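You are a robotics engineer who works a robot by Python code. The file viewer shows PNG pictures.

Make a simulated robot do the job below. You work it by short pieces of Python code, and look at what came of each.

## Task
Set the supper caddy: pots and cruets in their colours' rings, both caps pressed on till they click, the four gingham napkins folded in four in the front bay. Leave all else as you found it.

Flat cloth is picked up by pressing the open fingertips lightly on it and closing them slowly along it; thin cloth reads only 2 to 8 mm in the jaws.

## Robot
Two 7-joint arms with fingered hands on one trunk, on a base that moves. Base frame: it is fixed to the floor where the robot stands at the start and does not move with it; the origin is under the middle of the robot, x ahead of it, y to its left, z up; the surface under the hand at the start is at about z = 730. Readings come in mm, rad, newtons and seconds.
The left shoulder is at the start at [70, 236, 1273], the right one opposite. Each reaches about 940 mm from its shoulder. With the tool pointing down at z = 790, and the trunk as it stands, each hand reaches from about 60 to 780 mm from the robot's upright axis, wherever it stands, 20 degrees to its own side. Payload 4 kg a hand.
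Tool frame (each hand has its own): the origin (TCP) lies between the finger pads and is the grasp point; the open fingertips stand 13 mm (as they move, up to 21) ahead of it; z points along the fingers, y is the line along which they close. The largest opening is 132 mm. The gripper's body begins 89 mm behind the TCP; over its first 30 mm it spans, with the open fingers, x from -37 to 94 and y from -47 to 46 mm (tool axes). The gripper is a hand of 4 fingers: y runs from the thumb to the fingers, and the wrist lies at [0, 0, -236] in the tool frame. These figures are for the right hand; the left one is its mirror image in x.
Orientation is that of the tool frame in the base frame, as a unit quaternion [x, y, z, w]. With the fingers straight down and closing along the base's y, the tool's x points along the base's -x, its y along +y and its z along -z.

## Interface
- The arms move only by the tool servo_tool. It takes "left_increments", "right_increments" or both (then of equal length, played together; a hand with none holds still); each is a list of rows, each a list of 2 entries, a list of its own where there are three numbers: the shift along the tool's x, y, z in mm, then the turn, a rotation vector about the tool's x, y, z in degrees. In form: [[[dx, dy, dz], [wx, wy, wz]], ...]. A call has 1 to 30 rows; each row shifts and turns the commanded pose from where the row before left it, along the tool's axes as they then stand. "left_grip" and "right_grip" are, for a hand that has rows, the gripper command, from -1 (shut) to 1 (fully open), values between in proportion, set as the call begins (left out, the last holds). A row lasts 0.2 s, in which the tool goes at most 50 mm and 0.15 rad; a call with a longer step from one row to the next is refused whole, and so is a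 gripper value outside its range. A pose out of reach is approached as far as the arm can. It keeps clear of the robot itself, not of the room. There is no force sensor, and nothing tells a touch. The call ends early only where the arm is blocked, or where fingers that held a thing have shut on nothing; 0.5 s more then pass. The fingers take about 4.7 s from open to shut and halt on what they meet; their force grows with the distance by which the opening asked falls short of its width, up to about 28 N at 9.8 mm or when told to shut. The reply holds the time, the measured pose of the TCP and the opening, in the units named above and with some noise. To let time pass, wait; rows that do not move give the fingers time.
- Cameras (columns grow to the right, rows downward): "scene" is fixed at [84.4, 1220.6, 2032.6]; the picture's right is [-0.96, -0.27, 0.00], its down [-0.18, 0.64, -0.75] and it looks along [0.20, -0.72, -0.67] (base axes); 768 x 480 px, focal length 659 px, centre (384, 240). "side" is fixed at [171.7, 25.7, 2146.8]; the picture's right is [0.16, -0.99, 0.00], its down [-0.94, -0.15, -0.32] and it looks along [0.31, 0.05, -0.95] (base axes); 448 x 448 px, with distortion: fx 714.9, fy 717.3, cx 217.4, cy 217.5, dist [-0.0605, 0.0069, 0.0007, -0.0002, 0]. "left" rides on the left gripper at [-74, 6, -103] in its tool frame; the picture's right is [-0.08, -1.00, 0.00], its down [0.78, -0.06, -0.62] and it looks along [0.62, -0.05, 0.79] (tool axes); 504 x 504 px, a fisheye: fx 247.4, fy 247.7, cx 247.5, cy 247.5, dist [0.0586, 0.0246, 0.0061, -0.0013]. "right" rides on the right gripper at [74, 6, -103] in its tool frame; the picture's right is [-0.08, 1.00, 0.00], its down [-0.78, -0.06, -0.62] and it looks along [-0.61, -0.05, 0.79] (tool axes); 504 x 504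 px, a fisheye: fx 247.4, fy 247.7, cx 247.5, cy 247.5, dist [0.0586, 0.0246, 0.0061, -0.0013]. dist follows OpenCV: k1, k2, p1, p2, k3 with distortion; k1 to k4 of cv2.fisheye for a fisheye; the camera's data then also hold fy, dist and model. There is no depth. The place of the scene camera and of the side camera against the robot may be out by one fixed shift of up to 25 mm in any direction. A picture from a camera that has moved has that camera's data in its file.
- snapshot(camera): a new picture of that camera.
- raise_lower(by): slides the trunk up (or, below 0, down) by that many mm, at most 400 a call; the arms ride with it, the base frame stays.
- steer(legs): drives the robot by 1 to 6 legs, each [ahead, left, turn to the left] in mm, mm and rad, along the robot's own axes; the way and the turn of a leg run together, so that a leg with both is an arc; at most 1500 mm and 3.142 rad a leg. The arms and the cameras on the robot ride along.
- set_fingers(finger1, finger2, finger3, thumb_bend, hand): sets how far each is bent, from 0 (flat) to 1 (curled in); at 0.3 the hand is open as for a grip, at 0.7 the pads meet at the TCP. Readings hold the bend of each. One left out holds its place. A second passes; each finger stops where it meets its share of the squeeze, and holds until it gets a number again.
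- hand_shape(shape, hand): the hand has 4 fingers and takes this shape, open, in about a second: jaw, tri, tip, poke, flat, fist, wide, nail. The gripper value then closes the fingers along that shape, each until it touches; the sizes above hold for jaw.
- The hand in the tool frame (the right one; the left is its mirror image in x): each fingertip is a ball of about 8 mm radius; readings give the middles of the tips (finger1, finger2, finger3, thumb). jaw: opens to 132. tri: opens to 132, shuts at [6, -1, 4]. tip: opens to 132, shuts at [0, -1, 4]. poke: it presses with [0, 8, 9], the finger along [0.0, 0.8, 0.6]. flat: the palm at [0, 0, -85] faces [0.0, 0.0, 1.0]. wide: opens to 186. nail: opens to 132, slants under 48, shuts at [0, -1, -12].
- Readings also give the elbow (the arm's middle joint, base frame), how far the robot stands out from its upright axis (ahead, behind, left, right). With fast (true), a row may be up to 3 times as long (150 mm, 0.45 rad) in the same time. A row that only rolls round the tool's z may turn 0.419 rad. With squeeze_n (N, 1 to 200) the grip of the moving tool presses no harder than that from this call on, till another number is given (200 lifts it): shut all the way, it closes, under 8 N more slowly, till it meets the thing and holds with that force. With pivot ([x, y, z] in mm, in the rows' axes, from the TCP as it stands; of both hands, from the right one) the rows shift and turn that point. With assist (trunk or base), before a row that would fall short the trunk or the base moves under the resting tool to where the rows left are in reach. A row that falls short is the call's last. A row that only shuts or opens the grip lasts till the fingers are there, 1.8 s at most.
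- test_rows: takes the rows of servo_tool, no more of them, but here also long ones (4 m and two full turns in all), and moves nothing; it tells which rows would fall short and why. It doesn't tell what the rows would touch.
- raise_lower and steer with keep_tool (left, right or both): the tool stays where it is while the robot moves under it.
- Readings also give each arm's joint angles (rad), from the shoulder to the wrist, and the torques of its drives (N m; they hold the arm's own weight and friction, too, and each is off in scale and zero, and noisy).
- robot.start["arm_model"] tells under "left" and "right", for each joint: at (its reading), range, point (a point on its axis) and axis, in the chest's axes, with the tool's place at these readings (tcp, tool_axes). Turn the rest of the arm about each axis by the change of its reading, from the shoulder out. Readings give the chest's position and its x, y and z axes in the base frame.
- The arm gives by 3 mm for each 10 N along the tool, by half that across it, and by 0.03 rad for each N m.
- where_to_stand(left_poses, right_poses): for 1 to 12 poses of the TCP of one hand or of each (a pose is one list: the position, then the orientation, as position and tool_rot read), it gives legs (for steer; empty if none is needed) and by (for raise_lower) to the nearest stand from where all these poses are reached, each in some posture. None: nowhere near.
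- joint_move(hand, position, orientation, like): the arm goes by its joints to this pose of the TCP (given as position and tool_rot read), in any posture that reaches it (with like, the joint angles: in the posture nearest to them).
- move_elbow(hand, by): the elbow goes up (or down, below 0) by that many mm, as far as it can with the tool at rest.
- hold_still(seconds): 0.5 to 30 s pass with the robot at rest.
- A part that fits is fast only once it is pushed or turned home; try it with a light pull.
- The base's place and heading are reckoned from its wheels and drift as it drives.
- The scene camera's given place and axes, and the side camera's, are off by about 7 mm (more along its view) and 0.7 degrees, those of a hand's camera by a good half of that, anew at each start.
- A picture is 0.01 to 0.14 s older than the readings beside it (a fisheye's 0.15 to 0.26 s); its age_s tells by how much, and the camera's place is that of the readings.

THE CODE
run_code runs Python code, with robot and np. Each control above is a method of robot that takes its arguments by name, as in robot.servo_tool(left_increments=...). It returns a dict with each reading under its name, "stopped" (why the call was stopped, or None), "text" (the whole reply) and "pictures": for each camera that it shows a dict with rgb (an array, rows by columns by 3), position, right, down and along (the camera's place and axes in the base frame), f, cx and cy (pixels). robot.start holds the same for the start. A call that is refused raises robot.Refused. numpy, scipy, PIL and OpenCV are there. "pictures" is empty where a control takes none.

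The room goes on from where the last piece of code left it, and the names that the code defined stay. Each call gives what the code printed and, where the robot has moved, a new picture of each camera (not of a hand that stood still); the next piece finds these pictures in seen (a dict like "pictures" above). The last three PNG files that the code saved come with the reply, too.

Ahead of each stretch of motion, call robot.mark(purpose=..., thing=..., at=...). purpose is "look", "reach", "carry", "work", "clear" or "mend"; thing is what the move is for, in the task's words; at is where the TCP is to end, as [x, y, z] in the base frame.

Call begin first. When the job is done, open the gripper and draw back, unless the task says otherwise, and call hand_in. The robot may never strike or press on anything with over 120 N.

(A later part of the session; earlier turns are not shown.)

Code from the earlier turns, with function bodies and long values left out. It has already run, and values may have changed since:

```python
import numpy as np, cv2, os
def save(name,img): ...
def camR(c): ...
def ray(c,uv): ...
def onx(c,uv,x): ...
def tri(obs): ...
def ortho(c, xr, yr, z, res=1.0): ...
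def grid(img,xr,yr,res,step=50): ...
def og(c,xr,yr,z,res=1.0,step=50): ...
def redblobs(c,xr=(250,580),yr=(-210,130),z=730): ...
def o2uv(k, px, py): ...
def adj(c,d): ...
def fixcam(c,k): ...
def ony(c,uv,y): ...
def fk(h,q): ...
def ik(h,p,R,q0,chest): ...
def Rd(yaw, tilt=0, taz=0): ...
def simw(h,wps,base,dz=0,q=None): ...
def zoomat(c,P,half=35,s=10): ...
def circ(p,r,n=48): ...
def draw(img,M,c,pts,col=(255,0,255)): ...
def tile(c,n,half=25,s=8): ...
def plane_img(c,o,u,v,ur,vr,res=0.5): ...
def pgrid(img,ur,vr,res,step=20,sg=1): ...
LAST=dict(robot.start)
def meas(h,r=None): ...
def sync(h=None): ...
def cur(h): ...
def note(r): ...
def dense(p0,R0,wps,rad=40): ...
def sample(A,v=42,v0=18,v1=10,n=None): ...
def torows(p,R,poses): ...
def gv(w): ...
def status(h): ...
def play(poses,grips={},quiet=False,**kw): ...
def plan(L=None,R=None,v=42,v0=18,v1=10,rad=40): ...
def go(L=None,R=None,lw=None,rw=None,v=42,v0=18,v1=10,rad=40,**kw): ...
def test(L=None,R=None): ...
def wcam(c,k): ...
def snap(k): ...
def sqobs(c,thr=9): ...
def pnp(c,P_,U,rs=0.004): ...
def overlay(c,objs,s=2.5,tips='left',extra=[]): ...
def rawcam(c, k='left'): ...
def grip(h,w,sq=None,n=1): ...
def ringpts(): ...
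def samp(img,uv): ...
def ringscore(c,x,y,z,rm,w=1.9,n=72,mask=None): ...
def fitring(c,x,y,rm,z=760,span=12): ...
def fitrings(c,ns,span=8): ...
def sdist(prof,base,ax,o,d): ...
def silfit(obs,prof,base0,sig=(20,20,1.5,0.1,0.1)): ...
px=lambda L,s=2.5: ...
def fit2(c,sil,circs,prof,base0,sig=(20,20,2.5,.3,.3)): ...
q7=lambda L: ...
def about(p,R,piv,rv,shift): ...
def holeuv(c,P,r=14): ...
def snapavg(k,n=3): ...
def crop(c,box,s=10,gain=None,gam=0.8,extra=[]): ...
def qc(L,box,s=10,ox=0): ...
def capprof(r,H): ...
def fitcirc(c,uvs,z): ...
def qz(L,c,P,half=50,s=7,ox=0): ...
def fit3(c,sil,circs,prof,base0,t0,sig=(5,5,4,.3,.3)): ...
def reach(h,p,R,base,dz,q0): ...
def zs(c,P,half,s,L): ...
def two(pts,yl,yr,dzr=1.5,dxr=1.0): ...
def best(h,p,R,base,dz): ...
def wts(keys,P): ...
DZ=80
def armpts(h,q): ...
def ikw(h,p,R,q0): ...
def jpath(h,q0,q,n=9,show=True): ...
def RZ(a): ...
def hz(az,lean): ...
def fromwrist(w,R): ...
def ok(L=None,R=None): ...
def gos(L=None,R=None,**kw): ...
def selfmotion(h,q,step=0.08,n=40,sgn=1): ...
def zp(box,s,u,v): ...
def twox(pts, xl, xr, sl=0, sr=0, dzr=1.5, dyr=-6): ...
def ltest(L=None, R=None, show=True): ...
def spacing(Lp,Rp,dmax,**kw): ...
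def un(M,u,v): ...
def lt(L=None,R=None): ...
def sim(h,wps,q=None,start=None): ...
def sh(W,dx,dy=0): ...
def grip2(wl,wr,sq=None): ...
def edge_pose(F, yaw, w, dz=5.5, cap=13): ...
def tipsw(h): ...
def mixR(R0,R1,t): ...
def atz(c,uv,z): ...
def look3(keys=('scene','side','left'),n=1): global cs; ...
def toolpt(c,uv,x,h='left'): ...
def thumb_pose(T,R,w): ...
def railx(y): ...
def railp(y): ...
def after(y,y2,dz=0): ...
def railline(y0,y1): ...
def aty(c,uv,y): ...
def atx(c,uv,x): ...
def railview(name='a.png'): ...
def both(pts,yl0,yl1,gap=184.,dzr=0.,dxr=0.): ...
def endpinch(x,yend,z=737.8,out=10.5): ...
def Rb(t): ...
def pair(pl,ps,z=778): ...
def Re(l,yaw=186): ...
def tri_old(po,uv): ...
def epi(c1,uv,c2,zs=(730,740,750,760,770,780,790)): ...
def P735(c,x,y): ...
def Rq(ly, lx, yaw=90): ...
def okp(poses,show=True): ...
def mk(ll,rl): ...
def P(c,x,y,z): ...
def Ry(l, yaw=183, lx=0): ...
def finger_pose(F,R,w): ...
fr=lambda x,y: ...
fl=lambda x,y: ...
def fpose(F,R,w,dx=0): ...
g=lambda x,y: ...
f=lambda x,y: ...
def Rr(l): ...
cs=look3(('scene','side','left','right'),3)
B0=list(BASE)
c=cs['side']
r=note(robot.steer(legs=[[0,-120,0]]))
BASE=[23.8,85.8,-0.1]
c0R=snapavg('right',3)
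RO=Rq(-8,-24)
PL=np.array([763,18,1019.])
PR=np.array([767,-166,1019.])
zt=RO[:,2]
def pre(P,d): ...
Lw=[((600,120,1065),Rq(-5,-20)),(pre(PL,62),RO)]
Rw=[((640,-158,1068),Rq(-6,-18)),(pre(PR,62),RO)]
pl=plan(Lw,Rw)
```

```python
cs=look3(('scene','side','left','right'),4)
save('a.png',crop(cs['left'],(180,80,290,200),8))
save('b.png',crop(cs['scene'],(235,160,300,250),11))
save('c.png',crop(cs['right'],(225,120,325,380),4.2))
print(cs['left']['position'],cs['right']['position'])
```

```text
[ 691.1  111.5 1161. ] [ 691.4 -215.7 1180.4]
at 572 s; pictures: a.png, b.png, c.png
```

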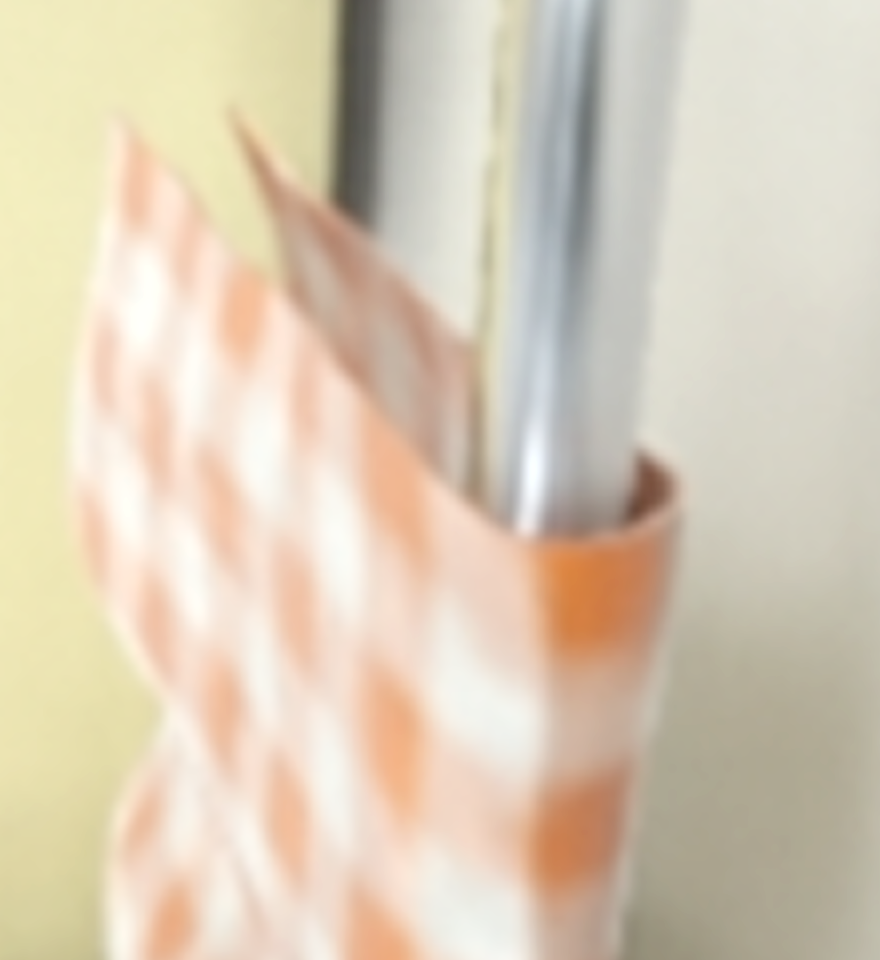

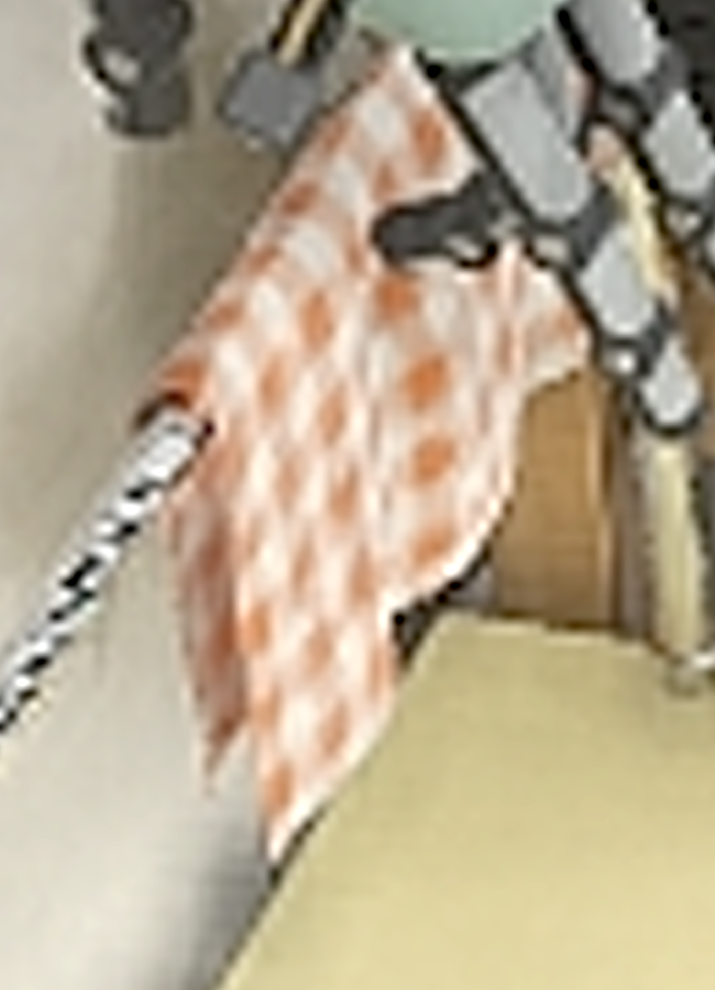

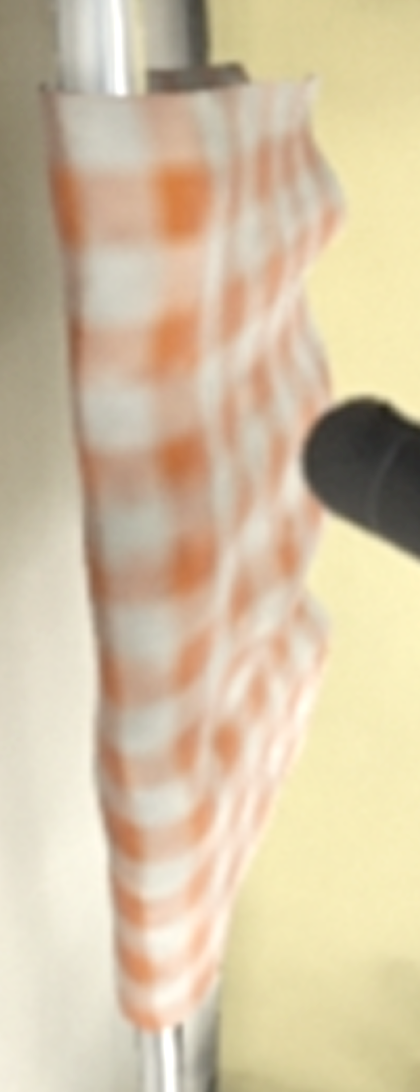

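```python
cl,cr,sc=cs['left'],cs['right'],cs['scene']
print('front',tri([(cl,(194,93.1)),(sc,(259.9,238.4))]))
print('back',tri([(cl,(208.5,92.9)),(sc,(253.7,232.5))]))
print('crest',tri([(cl,(180+585/8,80+540/8)),(sc,(235+165/11,160+395/11))]))
# rail edges in the hand cameras
def railfit(c,pairs):
    for a,b in pairs:
        da,db=ray(c,a),ray(c,b); da/=np.linalg.norm(da); db/=np.linalg.norm(db)
        # angles in x-z plane
        aa=np.arctan2(da[0],-da[2]); ab=np.arctan2(db[0],-db[2]); m=(aa+ab)/2; d=7/np.sin(abs(aa-ab)/2)
        o=c['position']; p=o+np.array([np.sin(m),0,-np.cos(m)])*d
        q=atz(c,((a[0]+b[0])/2,(a[1]+b[1])/2),1019)
        print('by width',p[[0,2]].round(1),'at z1019',q.round(1))
railfit(cl,[((180+482/8,80+420/8),(180+638/8,80+420/8)),((180+508/8,80+60/8),(180+685/8,80+60/8))])
railfit(cr,[((225+58/4.2,120+60/4.2),(225+146/4.2,120+60/4.2)),((225+137/4.2,120+1050/4.2),(225+186/4.2,120+1050/4.2))])
print('ends',atz(cl,(180+585/8,80+540/8),1027),atz(cr,(225+100/4.2,120+95/4.2),1027),atz(cr,(225+160/4.2,120+1028/4.2),1027),atz(cl,(234,320),1027))
```

```text
front (array([750.7,  56.4, 893.9]), [np.float64(2.3584968256480243), np.float64(2.3584968256481207)])
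back (array([761.3,  61.2, 916. ]), [np.float64(0.7315536813633197), np.float64(0.7315536813635344)])
crest (array([ 759.3,   50.3, 1028.4]), [np.float64(0.03079923989681474), np.float64(0.030799239896921904)])
by width [ 769.  1001.6] at z1019 [ 760.5   56.8 1019. ]
by width [ 765.8 1007.3] at z1019 [ 760.1   85.8 1019. ]
by width [ 762.1 1022.5] at z1019 [ 763.6 -202.3 1019. ]
by width [ 753.4 1026.5] at z1019 [ 756.5   64.2 1019. ]
ends [ 760.    49.6 1027. ] [ 760.6 -197.5 1027. ] [ 753.6   38.9 1027. ] [ 762.1 -175.5 1027. ]
at 572 s; pictures: none, as the robot has not moved
```

```python
PL=np.array([761,18,1019.]); PR=np.array([763,-166,1019.])
pl=plan([(pre(PL,20),RO)],[(pre(PR,20),RO)],v=16,v0=12,v1=8)
robot.mark(purpose='reach',thing='orange napkin',at=pre(PL,0).round().tolist())
play(pl,{'left':gv(38),'right':gv(38)})
cs=look3(('left','right'),3)
def tipcirc(h,c):
    p,R=meas(h); t=np.array(LAST[h+'_fingertips']); out=[]
    for k in (1,3):
        q=p+R@t[k]; v=q-c['position']; v/=np.linalg.norm(v); a=np.cross(v,[0,0,1.]); a/=np.linalg.norm(a); b=np.cross(v,a)
        out.append(np.array([q+8*(a*np.cos(s)+b*np.sin(s)) for s in np.linspace(0,2*np.pi,25)]))
    return out
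def railed(P,c,r=7):
    v=P-c['position']; n=np.array([-v[2],0,v[0]]); n/=np.linalg.norm(n)
    return [np.array([P+s*r*n+np.array([-0.012*t,t,0]) for t in np.linspace(-90,90,19)]) for s in(-1,1)]
save('a.png',np.hstack([crop(cs['left'],(170,90,350,290),4.3,extra=tipcirc('left',cs['left'])+railed(PL,cs['left'])),crop(cs['right'],(160,90,340,290),4.3,extra=tipcirc('right',cs['right'])+railed(PR,cs['right']))]))
```

```text
left at [ 751.6   22.1 1041. ] off cmd [ 0.5  0.8 -0.2] ang 0.2 w 37.2 bend [0.01, 0.59, 0.01, 0.59] q [1.67, -0.01, -1.88, 1.02, -1.02, -0.05, -0.5] elb [440.0, 287.0, 1378.0] t 573.9
right at [ 753.4 -162.4 1041.7] off cmd [0.3 0.3 0.5] ang 0.3 w 37.2 bend [0.05, 0.58, 0.03, 0.59] q [1.81, 0.47, -2.08, 1.35, -1.07, -0.12, -0.68] elb [412.0, -284.0, 1413.0] t 573.9
at 574 s; pictures: scene, right, left, side, a.png
```

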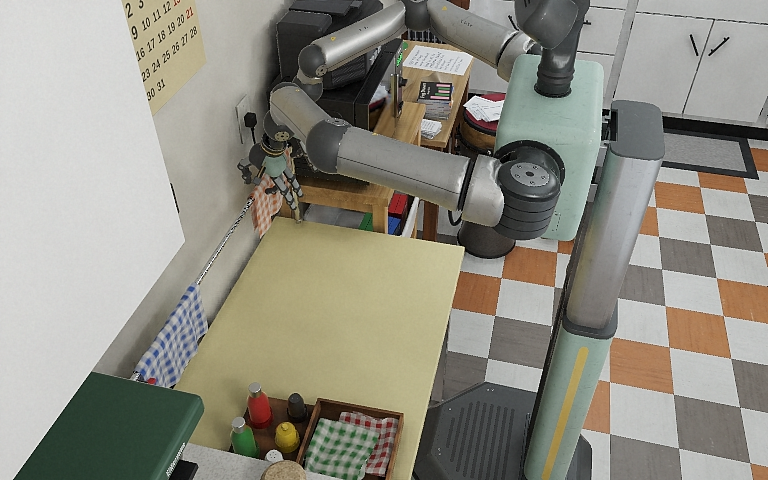

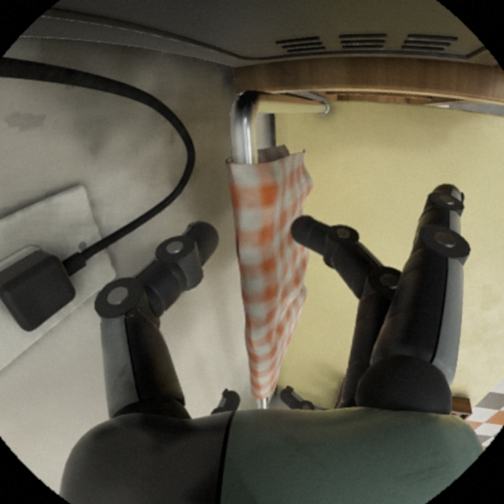

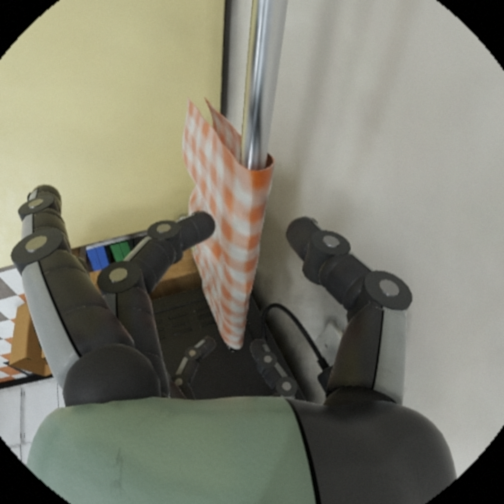

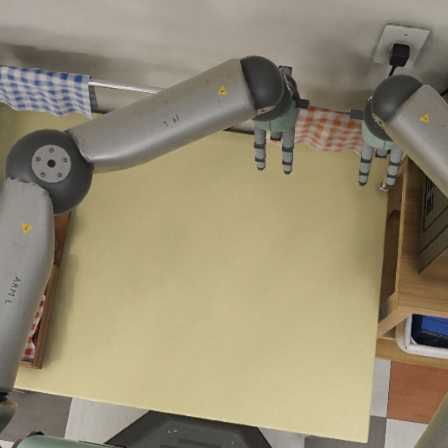

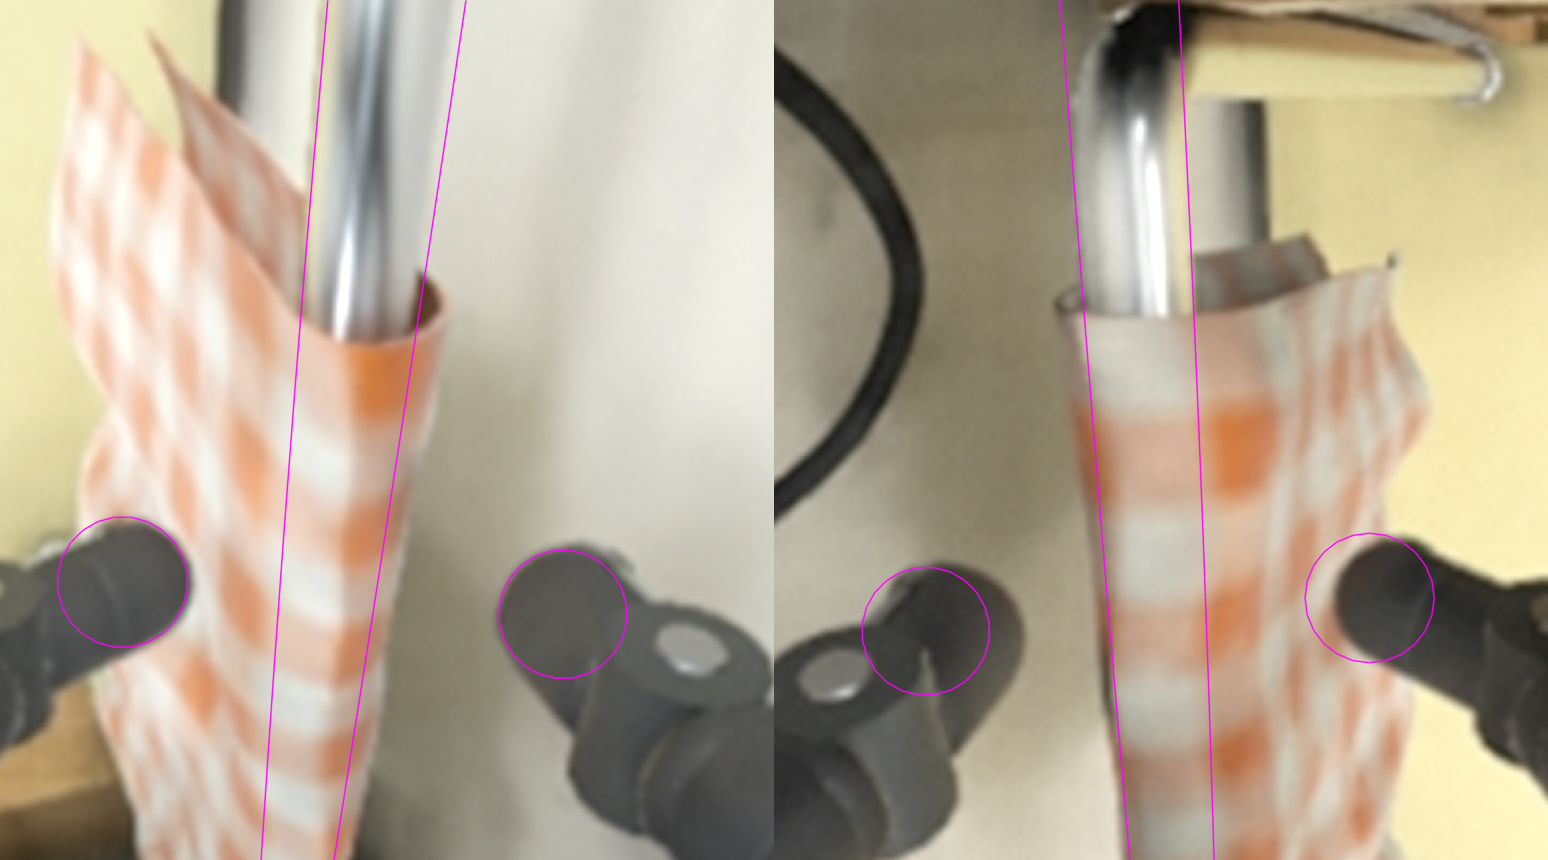

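```python
yt=RO[:,1]
PR=np.array([763,-166,1019.])-4*yt
Lw=[(pre(PL,15)+11*yt,RO),(pre(PL,9)+12.5*yt,RO),(pre(PL,5)+12.5*yt,RO),(pre(PL,2)+12.5*yt,RO),(pre(PL,0)+12.5*yt,RO)]
Rw=[(pre(PR,d),RO) for d in (14,8,4,1.5,0)]
play({'left':Lw,'right':Rw})
cs=look3(('left','right'),3)
save('a.png',np.hstack([crop(cs['left'],(170,90,350,290),4.3,extra=tipcirc('left',cs['left'])+railed(PL,cs['left'])),crop(cs['right'],(160,90,340,290),4.3)]))
tipsw('left')
```

```text
left at [ 748.2   19.  1018.6] off cmd [0.4 0.8 0.6] ang 0.1 w 37.2 bend [0.01, 0.59, 0.01, 0.59] q [1.64, -0.02, -1.89, 1.01, -1.0, -0.08, -0.5] elb [440.0, 285.0, 1365.0] t 575.5
right at [ 765.6 -165.1 1024.9] off cmd [0.8 0.2 0.2] ang 0.3 w 37.2 bend [0.05, 0.58, 0.03, 0.59] q [1.77, 0.45, -2.09, 1.27, -1.03, -0.11, -0.72] elb [417.0, -275.0, 1401.0] t 575.5
tool [ 0.1 26.7  4.8] [  0.4 -27.7   4. ] world F [ 725.8   17.5 1003.4] T [ 775.1   18.9 1026.3]
at 575 s; pictures: scene, right, left, side, a.png
```

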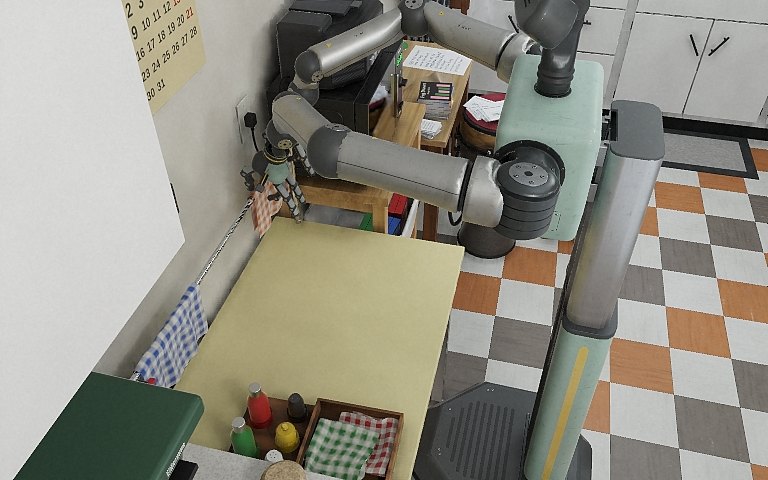

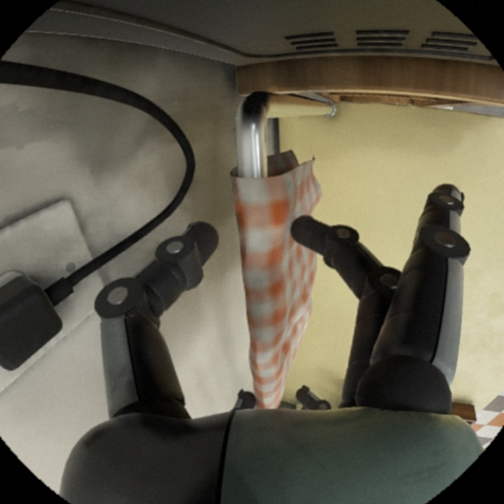

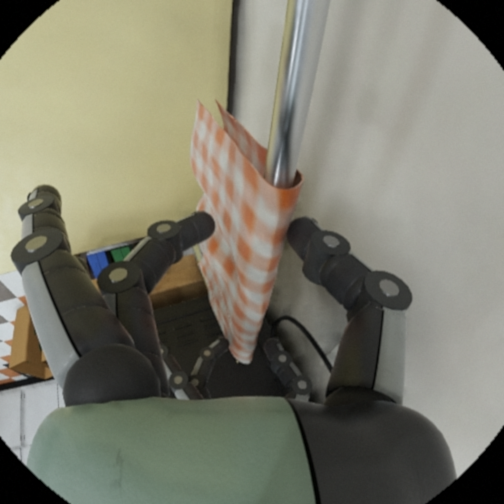

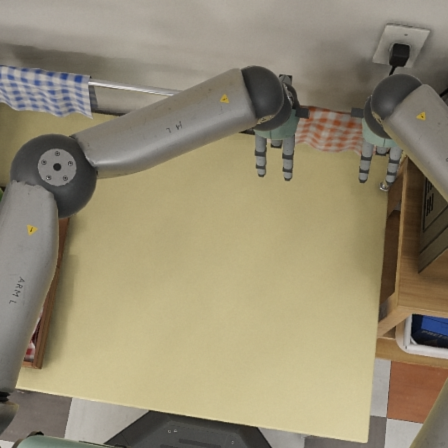

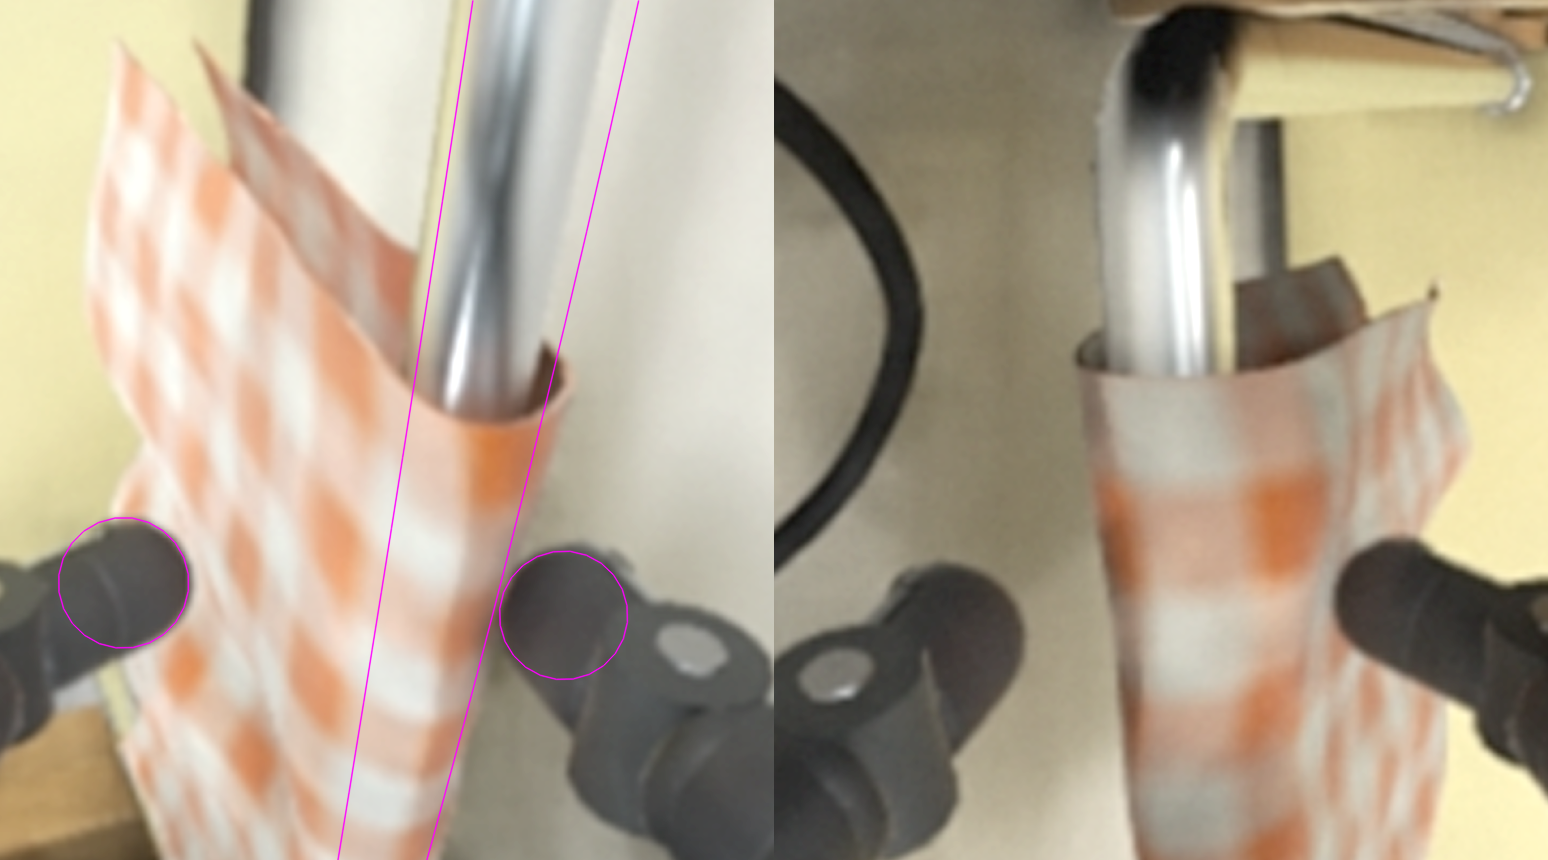

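```python
print(tri([(cl,(247.1,147.5)),(cs['left'],(279.8,188.4))]))
# right: boundary of the white/orange row at the cloth's end
print(tri([(cr,(225+143/4.2,120+95/4.2)),(cs['right'],(160+(1240-774)/4.3,90+372/4.3))]))
print(tri([(cl,(194,93.1)),(cs['left'],(170+116/4.3,90+38/4.3))]),tri([(cl,(208.5,92.9)),(cs['left'],(170+193/4.3,90+38/4.3))]))
save('a.png',crop(cs['left'],(230,130,340,270),7))
save('b.png',crop(cs['right'],(220,370,340,420),9))
```

```text
(array([ 756.5,   48.8, 1025.1]), [np.float64(0.32941200056894326), np.float64(0.3294120005686847)])
(array([ 753.4, -197.5, 1026. ]), [np.float64(0.3222091465553514), np.float64(0.32220914655571914)])
(array([747. ,  62. , 918.3]), [np.float64(0.3080364314252609), np.float64(0.3080364314254048)]) (array([765.9,  58. , 901.3]), [np.float64(0.6113260299807048), np.float64(0.6113260299807618)])
at 575 s; pictures: a.png, b.png
```

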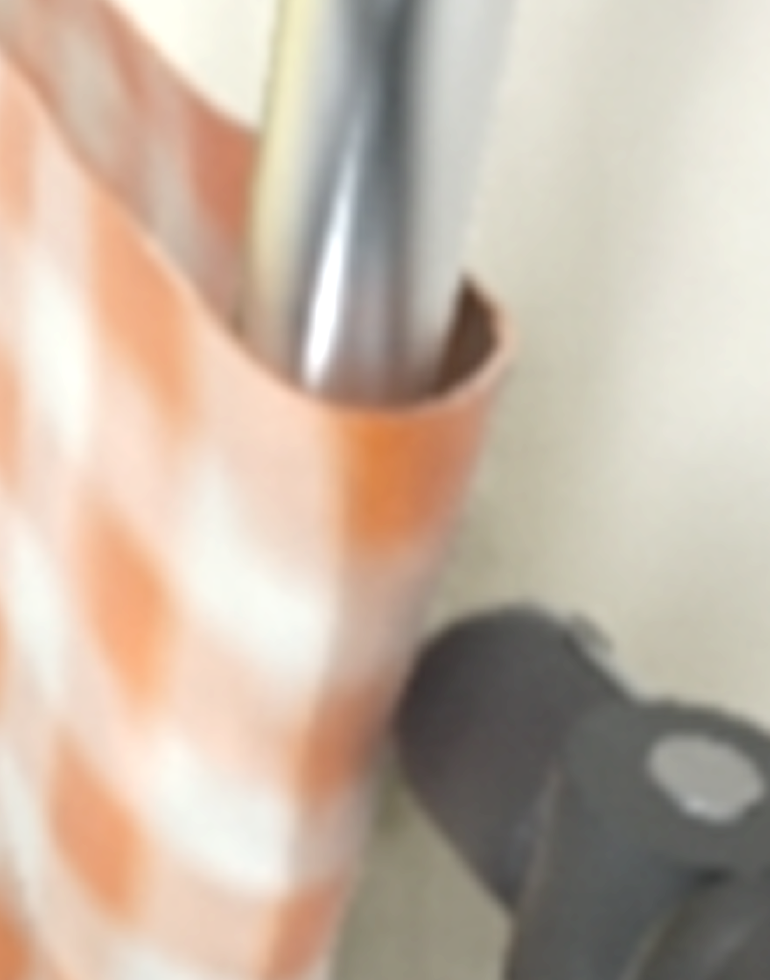

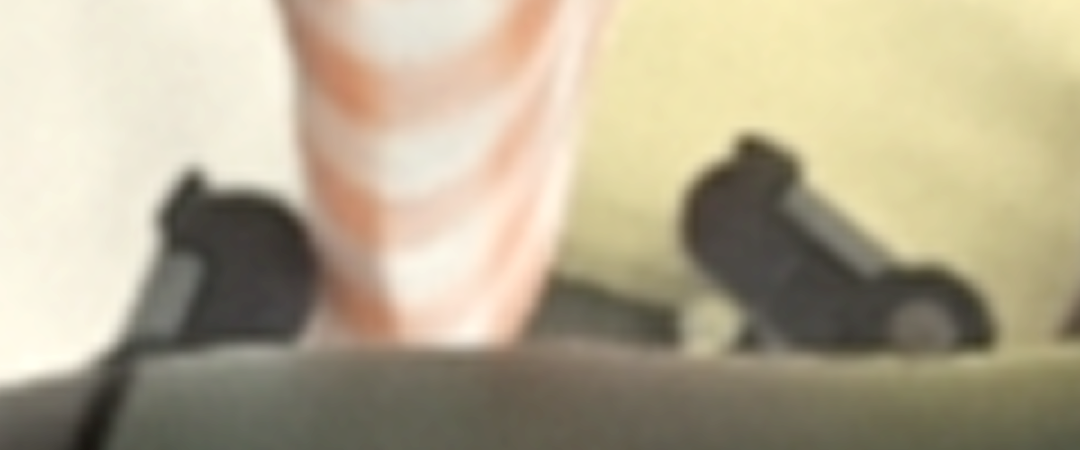

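```python
p0=cur('left')[0]
Lw=[(p0+np.array([dx,0,dz]),RO) for dx,dz in [(-2.2,-1.0),(-2.2,-1.2),(-1.2,-3.3),(-0.3,-5.6),(0.2,-8.2)]]
Rw=[cur('right')]*5
robot.mark(purpose='work',thing='orange napkin',at=Lw[-1][0].round().tolist())
play({'left':Lw,'right':Rw},{'right':-1},squeeze_n=9)
cs=look3(('left','right','scene'),3)
save('a.png',np.hstack([crop(cs['left'],(170,90,350,290),4.3),crop(cs['right'],(160,90,340,290),4.3)]))
save('b.png',crop(cs['scene'],(235,160,300,250),9))
tipsw('left')
```

```text
left at [ 748.7   19.8 1010.4] off cmd [0.7 1.6 0.6] ang 0.1 w 39.2 bend [0.01, 0.59, 0.01, 0.58] q [1.62, -0.02, -1.9, 1.0, -0.99, -0.08, -0.51] elb [441.0, 284.0, 1360.0] t 577.0
right at [ 765.5 -164.8 1025.5] off cmd [0.7 0.5 0.8] ang 0.3 w 5.6 bend [0.05, 0.64, 0.01, 0.69] q [1.77, 0.45, -2.09, 1.27, -1.04, -0.11, -0.72] elb [417.0, -276.0, 1401.0] t 577.0
tool [ 0.1 26.7  4.8] [ -0.1 -29.7   4.3] world F [726.3  18.3 995.2] T [ 777.6   20.2 1018.6]
at 578 s; pictures: scene, right, left, side, a.png, b.png
```

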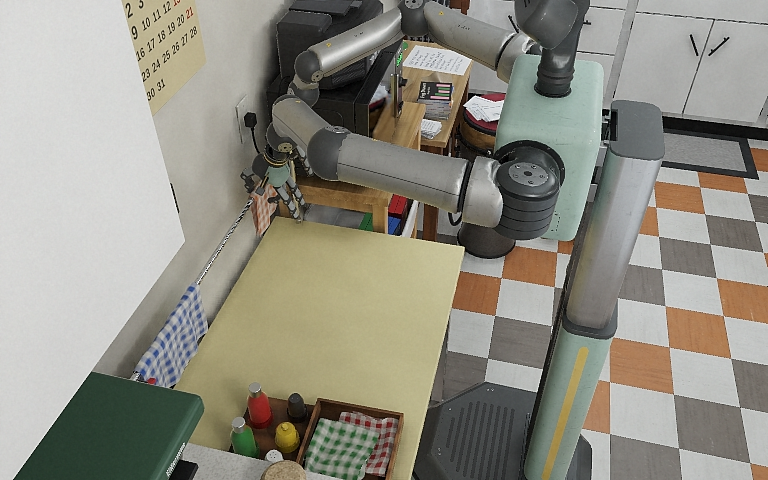

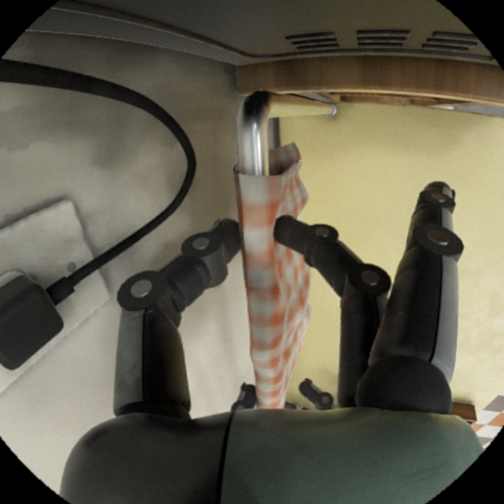

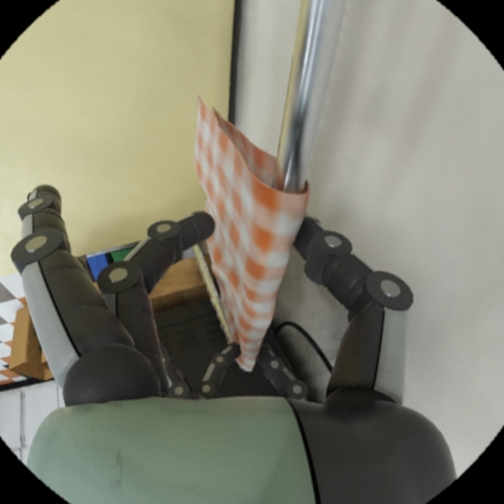

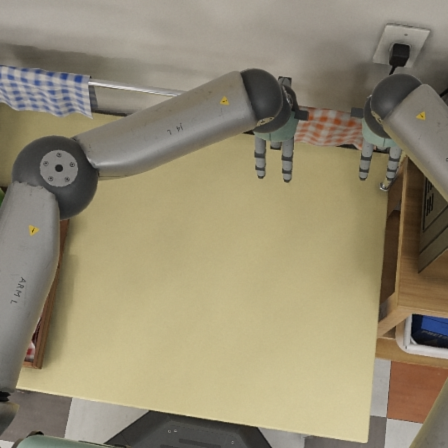

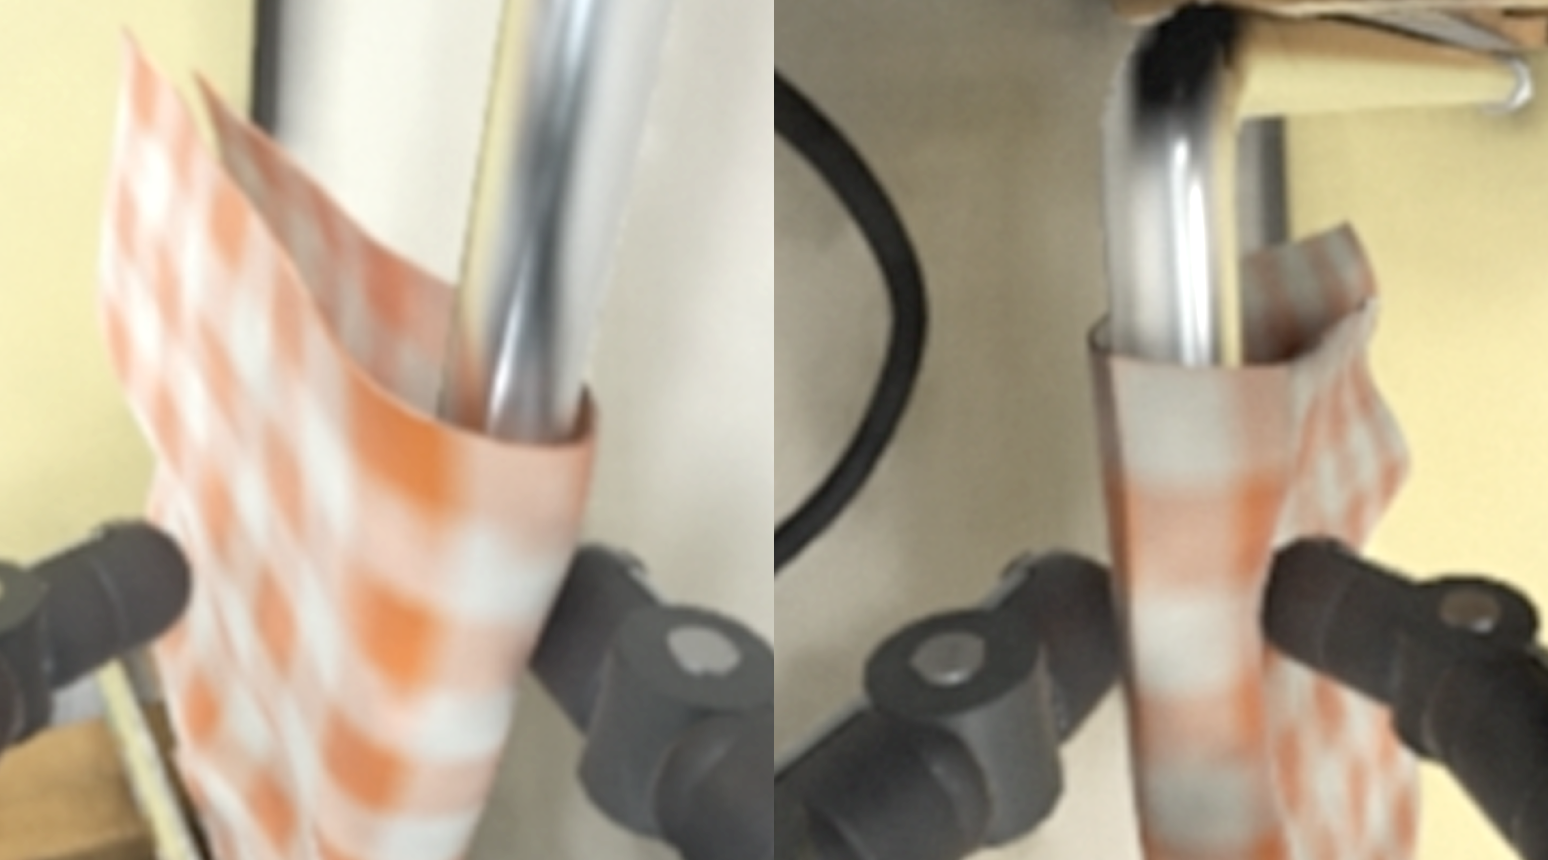

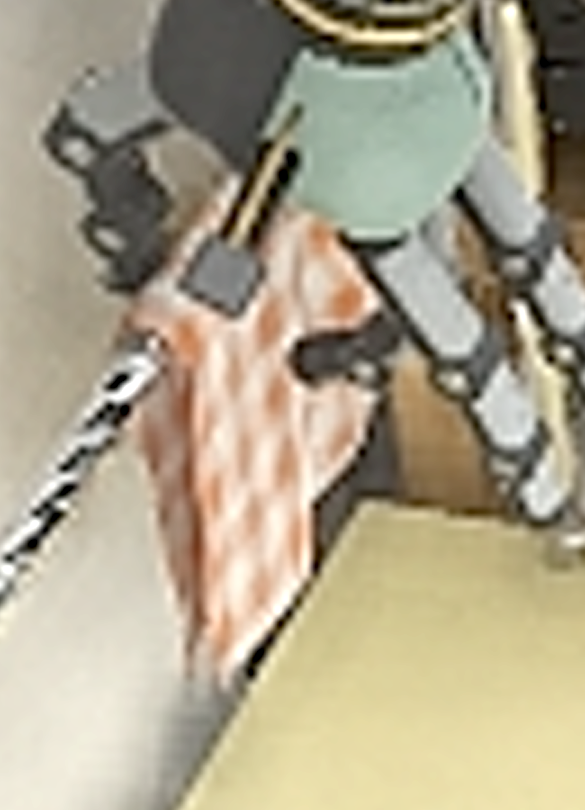

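```python
tipsw('right')
PL=np.array([760.5,18,1017.])
p0=cur('left')[0]
Lw=[(p0+np.array([4,0,1.5]),RO),(pre(PL,0)+3*yt,RO),(pre(PL,0),RO)]
play({'left':Lw})
r=grip('left',0,9)
cs=look3(('left','right'),3)
save('a.png',np.hstack([crop(cs['left'],(170,90,350,290),4.3,extra=tipcirc('left',cs['left'])),crop(cs['right'],(160,90,340,290),4.3,extra=tipcirc('right',cs['right']))]))
tipsw('left');tipsw('right'); print(LAST['right_gripper_width'])
```

```text
tool [ 0.1 17.3  6.2] [  0.2 -13.4   4.9] world F [ 752.2 -166.2 1012.9] T [ 779.7 -165.3 1026.5]
left at [ 758.6   19.7 1021.5] off cmd [-0.1  1.1  0.4] ang 0.1 w 37.2 bend [0.01, 0.59, 0.01, 0.59] q [1.64, -0.04, -1.9, 0.95, -1.0, -0.05, -0.53] elb [440.0, 277.0, 1364.0] t 578.5
left grip -> 7.2 [0.1, 0.66, 0.11, 0.67] None t 580.6
tool [ 0.3 14.   6.1] [  0.4 -16.4   4. ] world F [ 748.3   18.5 1010.7] T [ 775.2   19.5 1025. ]
tool [ 0.1 17.3  6.2] [  0.2 -13.5   4.2] world F [ 752.1 -166.1 1012.3] T [ 779.4 -165.1 1026.5]
7.6
at 581 s; pictures: scene, left, side, a.png
```

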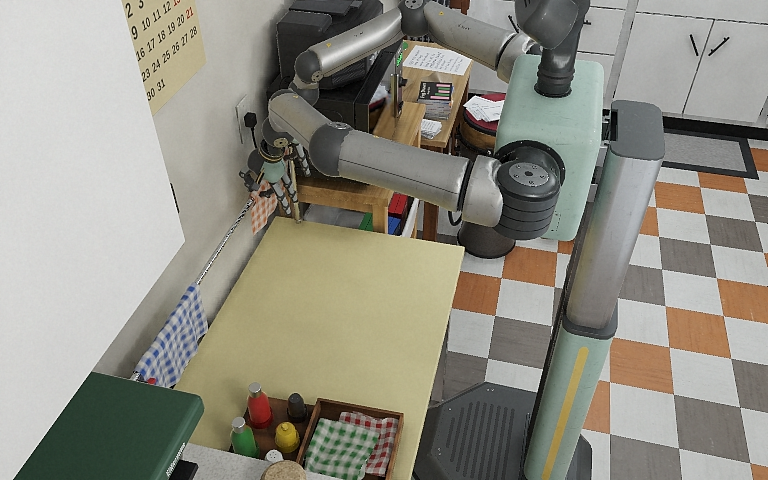

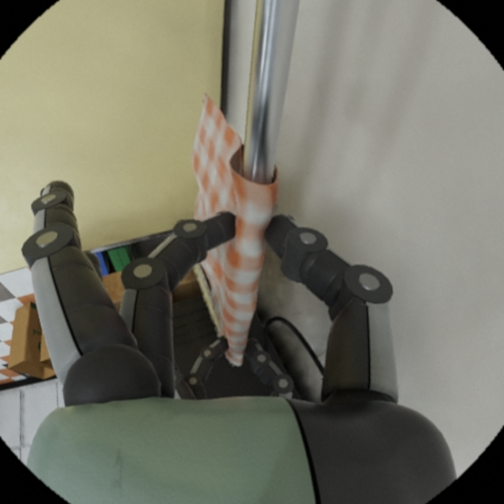

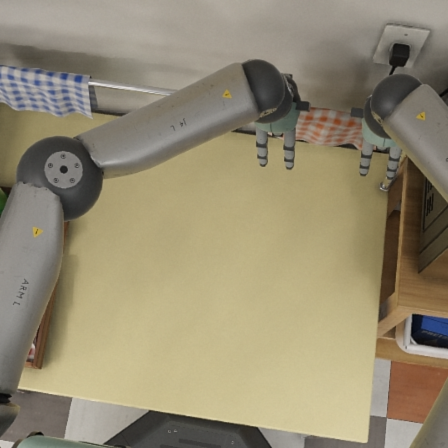

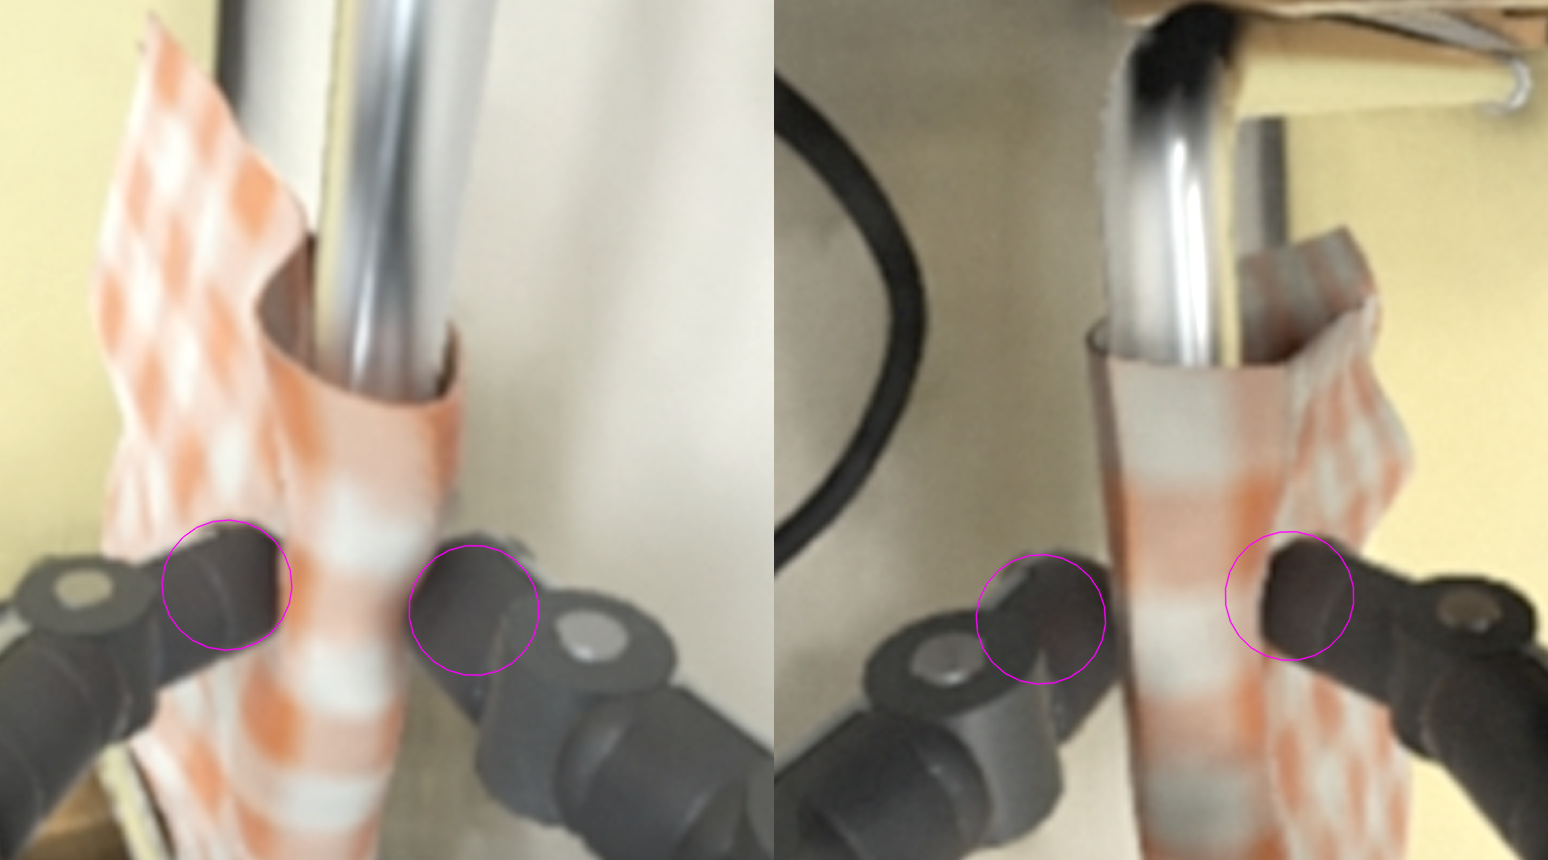

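```python
up=np.array([-np.sin(np.radians(24)),0,np.cos(np.radians(24))])
pL=cur('left')[0]; pR=cur('right')[0]
ds=[3.5,7,10,12.5,15,17,19,21,23.5,26.5,30]
robot.mark(purpose='carry',thing='orange napkin',at=(pL+up*30).round().tolist())
play({'left':[(pL+up*d,RO) for d in ds],'right':[(pR+up*d,RO) for d in ds]},{'left':-1,'right':-1},squeeze_n=14)
railview('a.png'); tipsw('left'); tipsw('right')
```

```text
left at [ 746.3   19.9 1048.9] off cmd [-0.2  1.3  0.4] ang 0.2 w 4.0 bend [0.27, 0.7, 0.27, 0.69] q [1.68, -0.0, -1.86, 1.04, -1.04, -0.07, -0.49] elb [440.0, 290.0, 1383.0] t 583.4
right at [ 752.8 -164.5 1052.3] off cmd [0.2 0.8 0.2] ang 0.3 w 5.6 bend [0.15, 0.7, 0.15, 0.69] q [1.83, 0.48, -2.08, 1.36, -1.08, -0.11, -0.68] elb [410.0, -286.0, 1421.0] t 583.4
tool [0.1 7.9 4.1] [ 0.3 -9.9  2.4] world F [ 740.8   19.  1042. ] T [ 756.3   19.6 1050.8]
tool [-0.2  8.4  3.6] [ 0.2 -7.2  2.2] world F [ 746.6 -165.  1045.6] T [ 760.3 -164.8 1053.2]
at 584 s; pictures: scene, right, left, side, a.png
```

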